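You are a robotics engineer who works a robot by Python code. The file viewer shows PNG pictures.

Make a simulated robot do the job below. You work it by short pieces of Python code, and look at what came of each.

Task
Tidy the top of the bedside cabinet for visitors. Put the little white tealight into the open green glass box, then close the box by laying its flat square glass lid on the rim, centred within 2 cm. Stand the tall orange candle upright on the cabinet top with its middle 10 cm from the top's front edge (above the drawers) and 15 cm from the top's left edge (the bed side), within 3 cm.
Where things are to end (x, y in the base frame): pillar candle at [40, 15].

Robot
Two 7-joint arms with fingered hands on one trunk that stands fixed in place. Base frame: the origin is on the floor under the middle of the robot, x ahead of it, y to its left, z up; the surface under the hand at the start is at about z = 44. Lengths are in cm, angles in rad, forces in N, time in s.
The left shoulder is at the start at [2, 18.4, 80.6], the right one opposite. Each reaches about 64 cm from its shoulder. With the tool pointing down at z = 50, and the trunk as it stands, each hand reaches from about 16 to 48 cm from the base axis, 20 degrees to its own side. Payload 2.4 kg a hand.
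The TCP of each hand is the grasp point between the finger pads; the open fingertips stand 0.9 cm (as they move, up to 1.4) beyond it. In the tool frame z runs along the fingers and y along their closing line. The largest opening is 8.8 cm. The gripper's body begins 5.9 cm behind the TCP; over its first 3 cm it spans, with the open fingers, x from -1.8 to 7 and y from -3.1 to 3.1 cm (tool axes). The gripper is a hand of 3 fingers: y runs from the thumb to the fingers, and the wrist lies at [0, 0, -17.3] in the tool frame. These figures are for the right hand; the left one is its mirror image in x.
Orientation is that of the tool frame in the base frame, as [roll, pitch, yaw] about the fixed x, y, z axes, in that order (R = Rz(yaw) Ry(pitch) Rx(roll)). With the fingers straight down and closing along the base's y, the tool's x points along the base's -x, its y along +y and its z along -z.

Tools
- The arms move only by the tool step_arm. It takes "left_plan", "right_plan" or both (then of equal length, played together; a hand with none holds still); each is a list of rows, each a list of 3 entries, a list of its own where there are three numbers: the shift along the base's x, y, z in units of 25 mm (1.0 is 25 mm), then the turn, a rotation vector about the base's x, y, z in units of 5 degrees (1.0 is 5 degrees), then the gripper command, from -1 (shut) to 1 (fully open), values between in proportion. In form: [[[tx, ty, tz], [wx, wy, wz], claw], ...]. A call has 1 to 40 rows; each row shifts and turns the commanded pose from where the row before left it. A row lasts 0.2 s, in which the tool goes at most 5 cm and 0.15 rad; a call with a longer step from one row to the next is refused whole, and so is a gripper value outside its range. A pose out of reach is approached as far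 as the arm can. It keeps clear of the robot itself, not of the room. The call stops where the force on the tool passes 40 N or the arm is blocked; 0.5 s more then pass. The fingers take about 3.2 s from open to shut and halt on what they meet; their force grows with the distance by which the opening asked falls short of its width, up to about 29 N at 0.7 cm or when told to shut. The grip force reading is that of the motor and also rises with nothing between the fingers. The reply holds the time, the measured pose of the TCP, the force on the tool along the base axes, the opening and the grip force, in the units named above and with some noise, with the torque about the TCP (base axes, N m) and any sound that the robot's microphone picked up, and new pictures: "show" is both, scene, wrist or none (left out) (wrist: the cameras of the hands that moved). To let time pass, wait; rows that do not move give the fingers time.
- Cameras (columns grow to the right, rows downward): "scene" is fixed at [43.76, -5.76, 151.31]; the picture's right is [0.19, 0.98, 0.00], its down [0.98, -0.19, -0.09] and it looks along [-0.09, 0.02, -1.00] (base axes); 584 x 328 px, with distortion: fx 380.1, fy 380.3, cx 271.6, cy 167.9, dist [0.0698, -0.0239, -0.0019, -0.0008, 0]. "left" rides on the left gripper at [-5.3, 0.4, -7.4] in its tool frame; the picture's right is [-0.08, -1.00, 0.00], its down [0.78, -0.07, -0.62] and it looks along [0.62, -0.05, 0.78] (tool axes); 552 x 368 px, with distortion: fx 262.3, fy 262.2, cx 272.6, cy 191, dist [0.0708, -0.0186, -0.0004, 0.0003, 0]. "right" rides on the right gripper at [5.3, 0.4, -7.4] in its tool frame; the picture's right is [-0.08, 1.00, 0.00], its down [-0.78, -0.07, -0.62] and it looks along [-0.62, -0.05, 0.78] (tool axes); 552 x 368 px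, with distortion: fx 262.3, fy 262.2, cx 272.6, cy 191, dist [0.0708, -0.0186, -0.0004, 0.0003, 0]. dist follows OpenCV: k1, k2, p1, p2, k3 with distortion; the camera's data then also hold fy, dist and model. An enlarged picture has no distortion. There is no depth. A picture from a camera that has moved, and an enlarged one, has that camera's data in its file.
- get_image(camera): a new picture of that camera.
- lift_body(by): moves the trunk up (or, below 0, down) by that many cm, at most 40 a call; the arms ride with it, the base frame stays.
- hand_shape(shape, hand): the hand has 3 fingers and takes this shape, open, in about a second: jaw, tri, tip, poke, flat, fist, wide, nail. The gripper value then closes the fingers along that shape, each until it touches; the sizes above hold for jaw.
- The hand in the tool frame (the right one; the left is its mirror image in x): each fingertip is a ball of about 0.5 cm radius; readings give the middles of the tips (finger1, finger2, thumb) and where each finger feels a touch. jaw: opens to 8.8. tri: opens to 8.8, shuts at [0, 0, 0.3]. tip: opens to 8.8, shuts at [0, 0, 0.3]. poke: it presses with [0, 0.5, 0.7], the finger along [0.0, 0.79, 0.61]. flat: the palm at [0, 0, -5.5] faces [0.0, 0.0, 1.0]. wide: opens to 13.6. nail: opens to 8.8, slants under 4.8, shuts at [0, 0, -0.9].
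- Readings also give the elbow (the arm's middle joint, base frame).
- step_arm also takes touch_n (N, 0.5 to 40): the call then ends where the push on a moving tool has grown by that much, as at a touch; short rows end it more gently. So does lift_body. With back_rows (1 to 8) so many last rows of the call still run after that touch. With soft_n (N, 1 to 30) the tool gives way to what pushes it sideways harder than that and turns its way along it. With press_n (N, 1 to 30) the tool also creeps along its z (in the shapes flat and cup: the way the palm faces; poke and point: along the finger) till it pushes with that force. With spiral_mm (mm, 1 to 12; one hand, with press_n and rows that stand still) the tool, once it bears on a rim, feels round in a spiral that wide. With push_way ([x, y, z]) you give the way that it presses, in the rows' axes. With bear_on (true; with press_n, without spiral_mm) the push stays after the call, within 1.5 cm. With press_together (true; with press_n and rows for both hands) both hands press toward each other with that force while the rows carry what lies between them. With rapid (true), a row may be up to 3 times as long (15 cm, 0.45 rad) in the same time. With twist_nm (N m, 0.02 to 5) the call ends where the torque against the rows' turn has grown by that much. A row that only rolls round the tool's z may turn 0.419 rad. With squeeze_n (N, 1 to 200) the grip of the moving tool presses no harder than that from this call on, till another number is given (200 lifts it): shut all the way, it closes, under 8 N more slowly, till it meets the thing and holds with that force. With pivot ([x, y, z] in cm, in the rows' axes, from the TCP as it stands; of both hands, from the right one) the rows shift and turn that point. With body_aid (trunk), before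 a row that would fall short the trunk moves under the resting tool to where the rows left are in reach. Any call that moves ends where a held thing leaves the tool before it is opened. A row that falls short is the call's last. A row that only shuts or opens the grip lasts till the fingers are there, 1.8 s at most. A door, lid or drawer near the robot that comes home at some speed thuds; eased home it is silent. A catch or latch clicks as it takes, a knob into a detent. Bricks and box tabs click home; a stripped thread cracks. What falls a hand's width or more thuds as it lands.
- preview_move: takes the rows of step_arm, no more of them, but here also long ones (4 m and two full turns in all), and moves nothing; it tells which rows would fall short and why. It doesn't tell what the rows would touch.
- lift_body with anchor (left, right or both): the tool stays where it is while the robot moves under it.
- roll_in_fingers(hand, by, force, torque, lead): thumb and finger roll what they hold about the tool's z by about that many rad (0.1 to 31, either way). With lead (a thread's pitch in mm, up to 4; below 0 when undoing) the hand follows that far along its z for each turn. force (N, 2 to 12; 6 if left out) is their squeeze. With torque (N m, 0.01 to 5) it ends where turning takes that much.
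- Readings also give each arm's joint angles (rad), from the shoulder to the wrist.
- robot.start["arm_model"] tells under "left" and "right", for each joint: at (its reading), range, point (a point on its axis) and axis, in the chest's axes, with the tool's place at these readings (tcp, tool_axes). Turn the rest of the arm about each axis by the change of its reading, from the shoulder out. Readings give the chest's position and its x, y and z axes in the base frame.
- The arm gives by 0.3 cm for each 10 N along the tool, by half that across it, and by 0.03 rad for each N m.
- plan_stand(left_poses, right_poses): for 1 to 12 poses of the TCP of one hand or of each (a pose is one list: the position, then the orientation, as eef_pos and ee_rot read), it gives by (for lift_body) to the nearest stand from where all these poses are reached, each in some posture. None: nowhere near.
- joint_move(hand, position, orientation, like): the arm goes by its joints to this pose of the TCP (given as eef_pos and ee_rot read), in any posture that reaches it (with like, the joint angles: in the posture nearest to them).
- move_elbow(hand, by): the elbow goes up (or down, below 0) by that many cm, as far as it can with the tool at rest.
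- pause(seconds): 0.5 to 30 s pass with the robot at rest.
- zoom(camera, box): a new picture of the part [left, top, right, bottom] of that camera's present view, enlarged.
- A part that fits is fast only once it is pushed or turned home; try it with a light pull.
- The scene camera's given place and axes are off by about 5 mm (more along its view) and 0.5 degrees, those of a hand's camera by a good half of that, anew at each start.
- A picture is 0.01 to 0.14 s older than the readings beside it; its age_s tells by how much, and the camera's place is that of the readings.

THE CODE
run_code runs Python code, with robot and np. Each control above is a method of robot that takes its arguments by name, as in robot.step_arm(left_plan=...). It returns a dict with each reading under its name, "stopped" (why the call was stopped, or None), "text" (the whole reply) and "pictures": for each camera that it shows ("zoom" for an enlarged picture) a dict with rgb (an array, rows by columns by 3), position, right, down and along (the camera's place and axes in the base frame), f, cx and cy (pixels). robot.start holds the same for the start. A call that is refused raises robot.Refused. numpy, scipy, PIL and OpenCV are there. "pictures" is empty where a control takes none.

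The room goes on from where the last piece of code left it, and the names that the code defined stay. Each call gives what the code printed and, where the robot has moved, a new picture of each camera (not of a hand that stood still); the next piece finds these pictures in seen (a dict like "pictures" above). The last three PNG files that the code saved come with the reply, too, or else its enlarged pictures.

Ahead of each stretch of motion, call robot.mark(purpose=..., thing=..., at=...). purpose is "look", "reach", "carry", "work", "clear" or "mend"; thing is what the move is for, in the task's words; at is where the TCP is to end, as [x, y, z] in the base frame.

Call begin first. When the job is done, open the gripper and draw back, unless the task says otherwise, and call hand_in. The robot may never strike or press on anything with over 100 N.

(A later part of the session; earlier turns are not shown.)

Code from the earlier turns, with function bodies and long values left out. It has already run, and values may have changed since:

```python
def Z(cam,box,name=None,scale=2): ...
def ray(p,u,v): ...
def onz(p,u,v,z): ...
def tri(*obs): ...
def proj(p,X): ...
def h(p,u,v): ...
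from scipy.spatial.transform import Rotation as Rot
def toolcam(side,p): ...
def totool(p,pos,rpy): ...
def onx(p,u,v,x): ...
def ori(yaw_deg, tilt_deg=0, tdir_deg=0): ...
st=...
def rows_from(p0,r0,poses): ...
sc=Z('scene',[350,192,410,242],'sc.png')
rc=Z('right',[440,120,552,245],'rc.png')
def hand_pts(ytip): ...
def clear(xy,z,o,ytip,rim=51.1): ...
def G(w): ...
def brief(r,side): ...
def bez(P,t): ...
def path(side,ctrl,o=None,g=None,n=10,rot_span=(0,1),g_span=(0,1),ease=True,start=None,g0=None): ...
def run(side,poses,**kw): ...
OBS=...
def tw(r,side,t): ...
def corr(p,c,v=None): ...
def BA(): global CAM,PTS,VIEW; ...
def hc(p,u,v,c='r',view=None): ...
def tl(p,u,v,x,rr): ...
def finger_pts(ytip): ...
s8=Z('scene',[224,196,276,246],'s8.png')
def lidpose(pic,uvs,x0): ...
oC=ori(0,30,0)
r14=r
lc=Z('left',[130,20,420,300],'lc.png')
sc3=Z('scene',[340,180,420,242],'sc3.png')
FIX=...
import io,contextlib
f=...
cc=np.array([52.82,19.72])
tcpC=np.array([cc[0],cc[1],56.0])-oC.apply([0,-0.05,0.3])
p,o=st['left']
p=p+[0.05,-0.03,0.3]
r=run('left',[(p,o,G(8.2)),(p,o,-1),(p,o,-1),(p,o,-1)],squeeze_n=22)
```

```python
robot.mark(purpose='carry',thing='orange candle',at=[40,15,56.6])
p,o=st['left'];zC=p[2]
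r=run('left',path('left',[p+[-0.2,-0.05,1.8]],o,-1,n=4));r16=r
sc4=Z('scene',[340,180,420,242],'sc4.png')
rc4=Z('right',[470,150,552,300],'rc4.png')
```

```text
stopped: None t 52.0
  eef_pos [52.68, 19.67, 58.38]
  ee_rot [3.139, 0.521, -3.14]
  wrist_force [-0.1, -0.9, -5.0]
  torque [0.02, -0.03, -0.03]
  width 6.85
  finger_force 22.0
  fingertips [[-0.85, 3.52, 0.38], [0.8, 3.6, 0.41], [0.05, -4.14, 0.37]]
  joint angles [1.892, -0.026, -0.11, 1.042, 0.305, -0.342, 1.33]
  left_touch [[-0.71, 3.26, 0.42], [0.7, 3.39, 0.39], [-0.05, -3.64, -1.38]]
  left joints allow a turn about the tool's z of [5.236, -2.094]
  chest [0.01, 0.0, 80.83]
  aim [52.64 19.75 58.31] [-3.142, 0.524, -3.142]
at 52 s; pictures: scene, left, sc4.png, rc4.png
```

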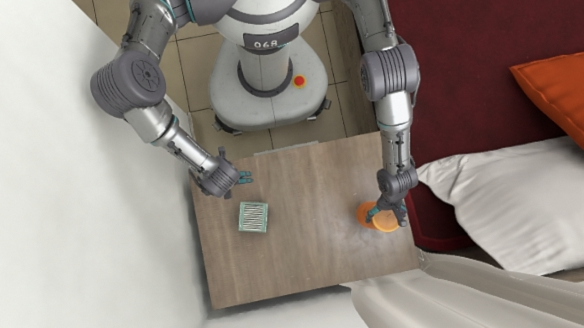

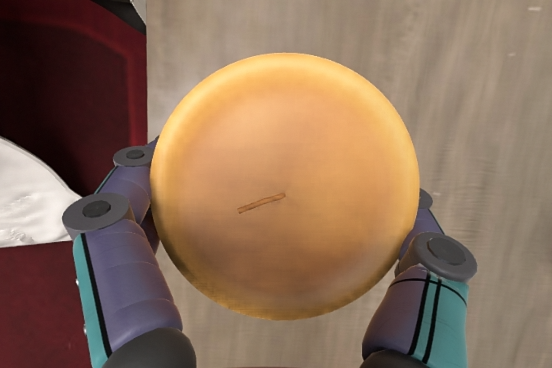

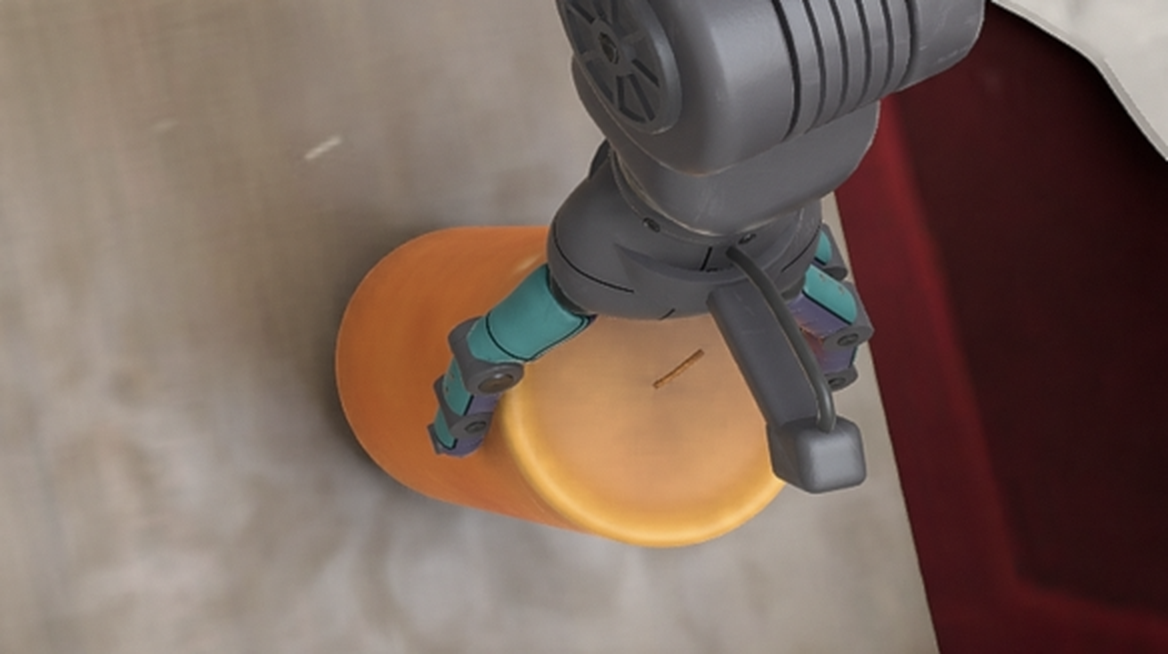

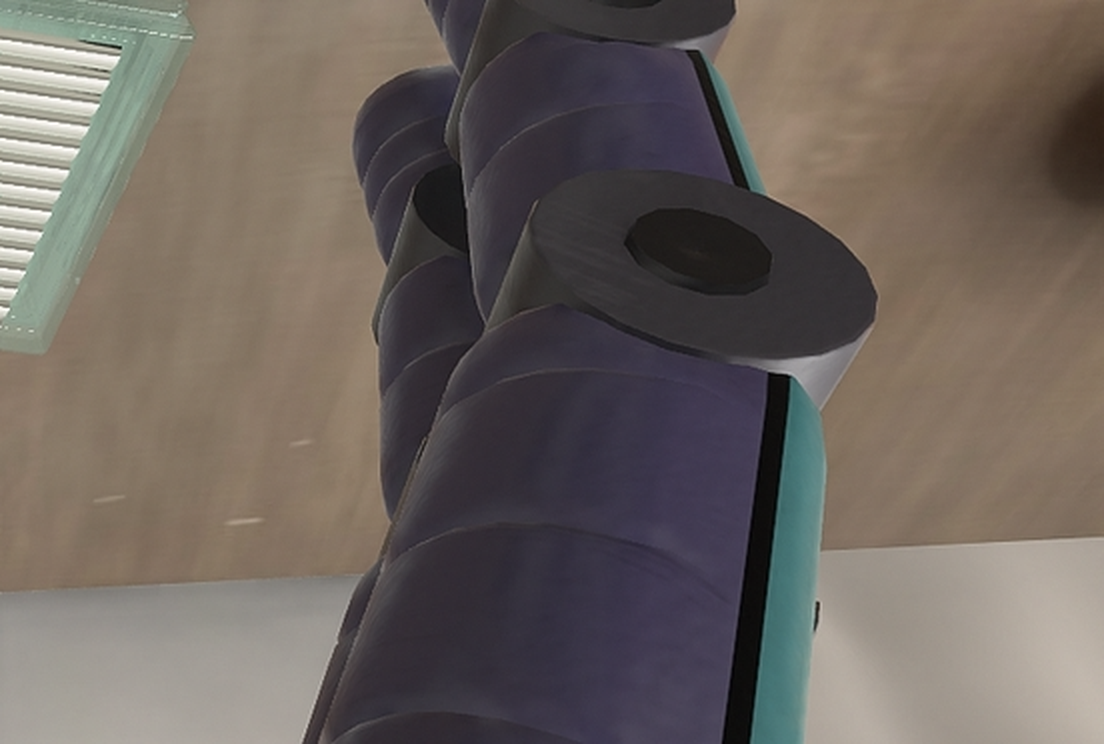

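```python
print(onz(*hc(sc3,346,372,'s',0),44.2),onz(*hc(sc4,335,362,'s',0),45.95),onz(*hc(sc3,637,395,'s',0),57.5),onz(*hc(sc4,656,386,'s',0),59.25))
oC2=Rot.from_euler('x',2.5,degrees=True)*oC
r=run('left',path('left',[[49,18.4,59.3],[41,15.4,59.5],[39.95,15.0,57.5]],oC2,-1,n=12))
assert not r['stopped']
p=st['left'][0]
r=run('left',[(np.array([p[0],p[1],z]),oC2,-1) for z in (57.25,57.0,56.85,56.7,56.58,56.46,56.34,56.22,56.1,56.0)],touch_n=5)
sc5=Z('scene',[315,140,405,205],'sc5.png')
```

```text
[52.05 16.26 44.2 ] [51.6  15.67 45.95] [52.86 19.99 57.5 ] [52.58 19.98 59.25]
stopped: None t 54.9
  eef_pos [39.85, 14.86, 57.53]
  ee_rot [3.091, 0.523, 3.115]
  wrist_force [0.0, -0.2, -5.2]
  torque [-0.03, -0.02, 0.02]
  width 6.75
  finger_force 22.9
  fingertips [[-0.85, 3.52, 0.38], [0.8, 3.6, 0.41], [0.05, -4.14, 0.37]]
  joint angles [2.22, -0.141, 0.066, 1.923, 0.37, 0.241, 1.337]
  left_touch [[-0.69, 3.29, 0.46], [0.74, 3.29, 0.39], [-0.02, -3.71, -1.44]]
  left joints allow a turn about the tool's z of [5.585, -3.84]
  chest [-0.0, 0.0, 80.83]
  aim [39.95 15.   57.5 ] [3.091, 0.523, 3.116]
stopped: stopped in row 10 (left hand): the force on the tool changed by as much as was asked; the commanded pose now lies on the row's line, as far along as the tool got t 57.4
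  eef_pos [39.88, 14.93, 56.5]
  ee_rot [3.09, 0.523, 3.117]
  wrist_force [-0.5, 0.1, -3.2]
  torque [0.05, -0.02, -0.04]
  width 6.73
  finger_force 22.3
  fingertips [[-0.85, 3.52, 0.38], [0.83, 3.51, 0.43], [-0.01, -4.19, 0.4]]
  joint angles [2.176, -0.136, 0.066, 1.904, 0.367, 0.264, 1.333]
  left_touch [[-0.72, 3.3, 0.41], [0.74, 3.34, 0.37], [-0.03, -3.68, -1.5]]
  left joints allow a turn about the tool's z of [5.411, -3.84]
  stopped in row 10 (left hand) the force on the tool changed by as much as was asked; the commanded pose now lies on the row's line, as far along as the tool got
  chest [-0.0, -0.01, 80.83]
  aim [39.95 15.   56.  ] [3.091, 0.523, 3.116]
at 57 s; pictures: scene, left, sc5.png
```

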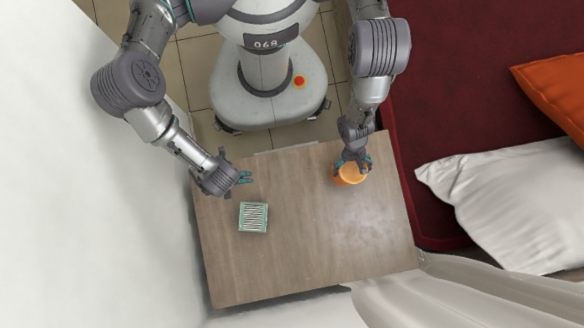

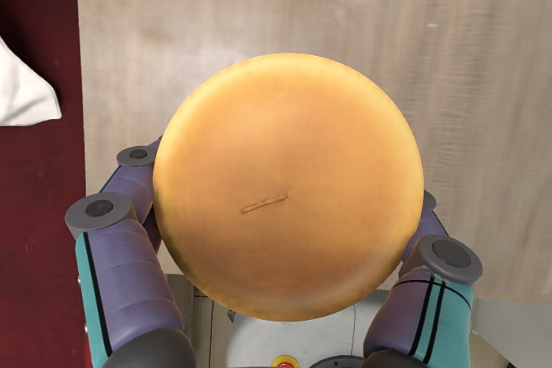

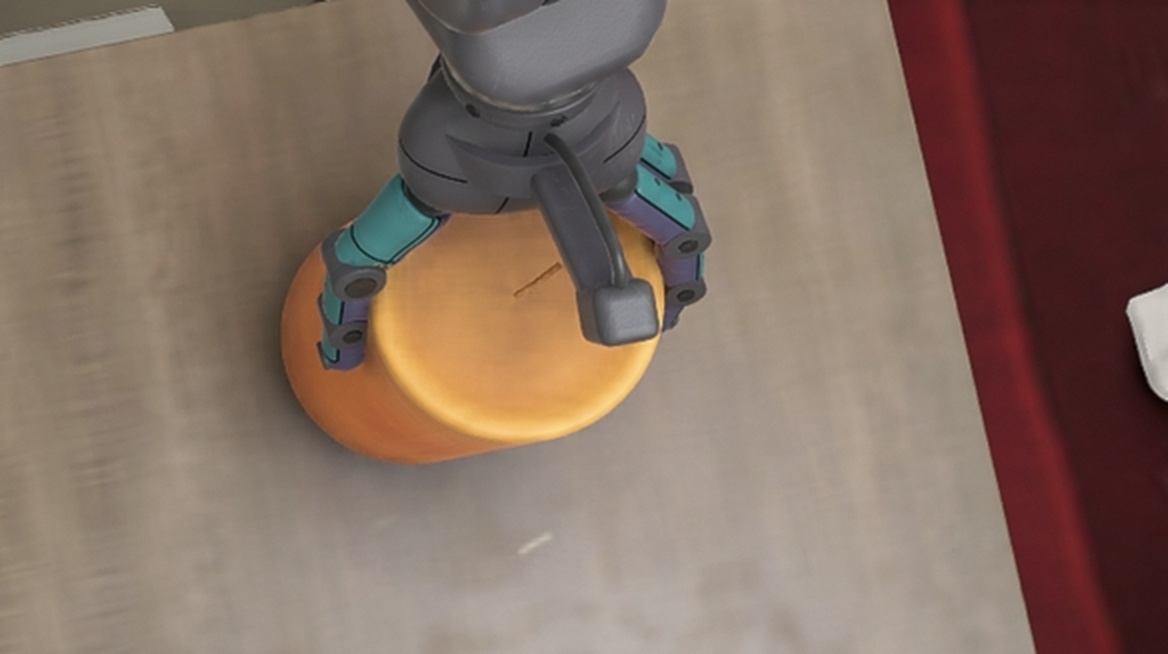

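```python
print(onz(*hc(sc5,516,294,'s',0),57.5),onz(*hc(sc5,281,335,'s',0),44.2),onz(*hc(sc5,412,464,'s',0),44.2))
robot.mark(purpose='clear',thing='orange candle',at=[34,20,68])
p,o=st['left'];p=p+[0,-0.08,-0.1]
r=run('left',[(p,o,-1),(p,o,G(7.6)),(p,o,1.0),(p+[0,-0.1,0.15],o,1.0)])
if not r['stopped'] and r['left_width']>8.3:
    P=path('left',[[39.5,14.8,61],[37,16,65],[34,20,68]],ori(0,10,0),1.0,n=10,rot_span=(0.3,1))
    t=robot.preview_move(left_plan=rows_from(*st['left'],P))['text'];print(t)
    if t.startswith('every'): r=run('left',P)
sc6=Z('scene',[315,125,405,205],'sc6.png')
s14=Z('scene',[224,196,276,246],'s14.png')
```

```text
[39.77 14.99 57.5 ] [39.04 11.23 44.2 ] [43.3  14.06 44.2 ]
stopped: None t 59.8
  eef_pos [40.05, 14.7, 56.36]
  ee_rot [3.093, 0.526, 3.119]
  wrist_force [-0.9, -0.9, -0.8]
  torque [0.03, -0.01, -0.01]
  width 8.73
  finger_force 0.0
  fingertips [[-0.81, 4.81, 0.48], [0.82, 4.89, 0.34], [0.01, -4.91, 0.33]]
  joint angles [2.176, -0.14, 0.068, 1.902, 0.37, 0.264, 1.335]
  left_touch [None, None, [-0.06, -3.31, -2.76]]
  left joints allow a turn about the tool's z of [5.411, -3.84]
  chest [-0.02, -0.02, 80.83]
  aim [39.88 14.75 56.55] [3.09, 0.523, 3.117]
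every row is in reach
left fingertips at the last pose, as now bent (base frame): [[34.9, 24.9, 67.7], [33.4, 24.9, 67.5], [34.1, 15.1, 67.6]]
stopped: None t 62.1
  eef_pos [34.01, 20.03, 68.13]
  ee_rot [-3.141, 0.174, -3.141]
  wrist_force [0.1, -0.4, 0.3]
  torque [-0.01, -0.01, 0.0]
  width 8.79
  finger_force 0.1
  fingertips [[-0.82, 4.94, 0.31], [0.82, 4.89, 0.34], [0.05, -5.01, 0.39]]
  joint angles [2.655, -0.086, -0.129, 1.993, 0.305, -0.517, 1.253]
  left joints allow a turn about the tool's z of [5.411, -2.269]
  chest [-0.02, -0.01, 80.83]
  aim [34. 20. 68.] [3.142, 0.175, 3.142]
at 62 s; pictures: scene, left, sc6.png, s14.png
```

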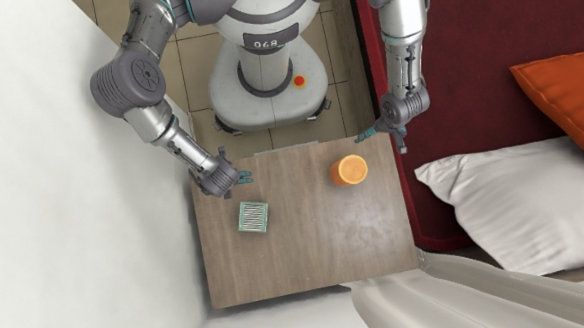

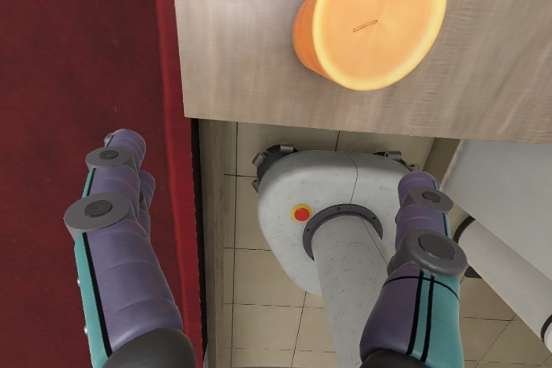

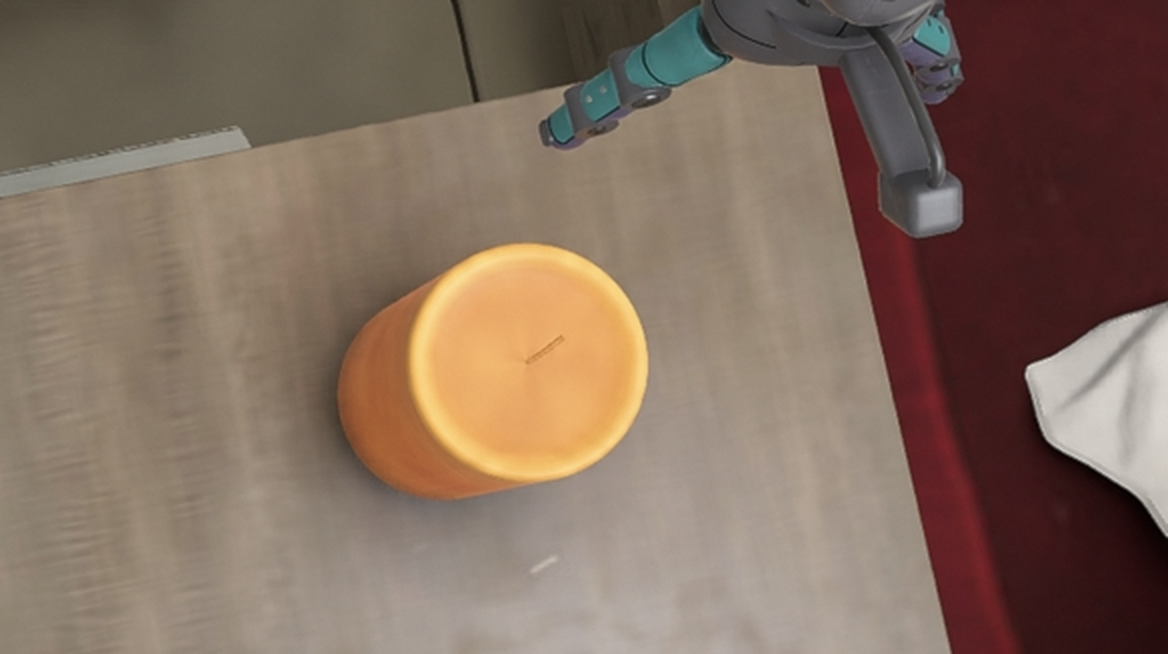

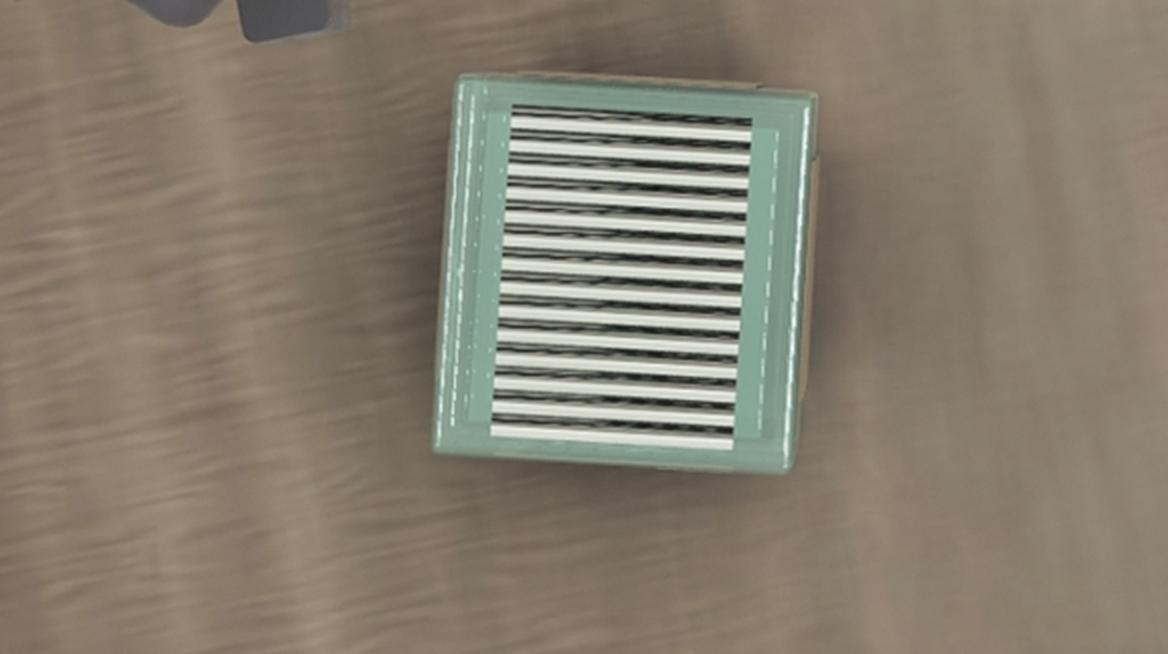

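```python
c=onz(*hc(sc6,528,362,'s',0),58.2);fe=onz(*hc(sc6,380,122,'s',0),44);le=onz(*hc(sc6,870,300,'s',0),44)
print('candle',c,'from front',c[0]-fe[0],'from left',le[1]-c[1])
l=np.mean([onz(*hc(s14,*uv,'s',0),51.4) for uv in [(456,75),(818,93),(793,474),(432,452)]],axis=0)
b=np.mean([onz(*hc(s8,*uv,'s',0),50.7) for uv in [(460,73),(819,92),(794,467),(436,446)]],axis=0)
b0=np.mean([PTS['box'+k] for k in 'ABCD'],axis=0)
print('lid',l,'box',b,'box moved',np.linalg.norm((b-b0)[:2]))
```

```text
candle [39.81 14.8  58.2 ] from front 9.814461581961112 from left 15.221685098614364
lid [ 46.56 -11.87  51.4 ] box [ 46.51 -11.85  50.7 ] box moved 1.4731450035469387
at 62 s; pictures: none, as the robot has not moved
```

Request:
hand_in()

```text
Handed in.
```

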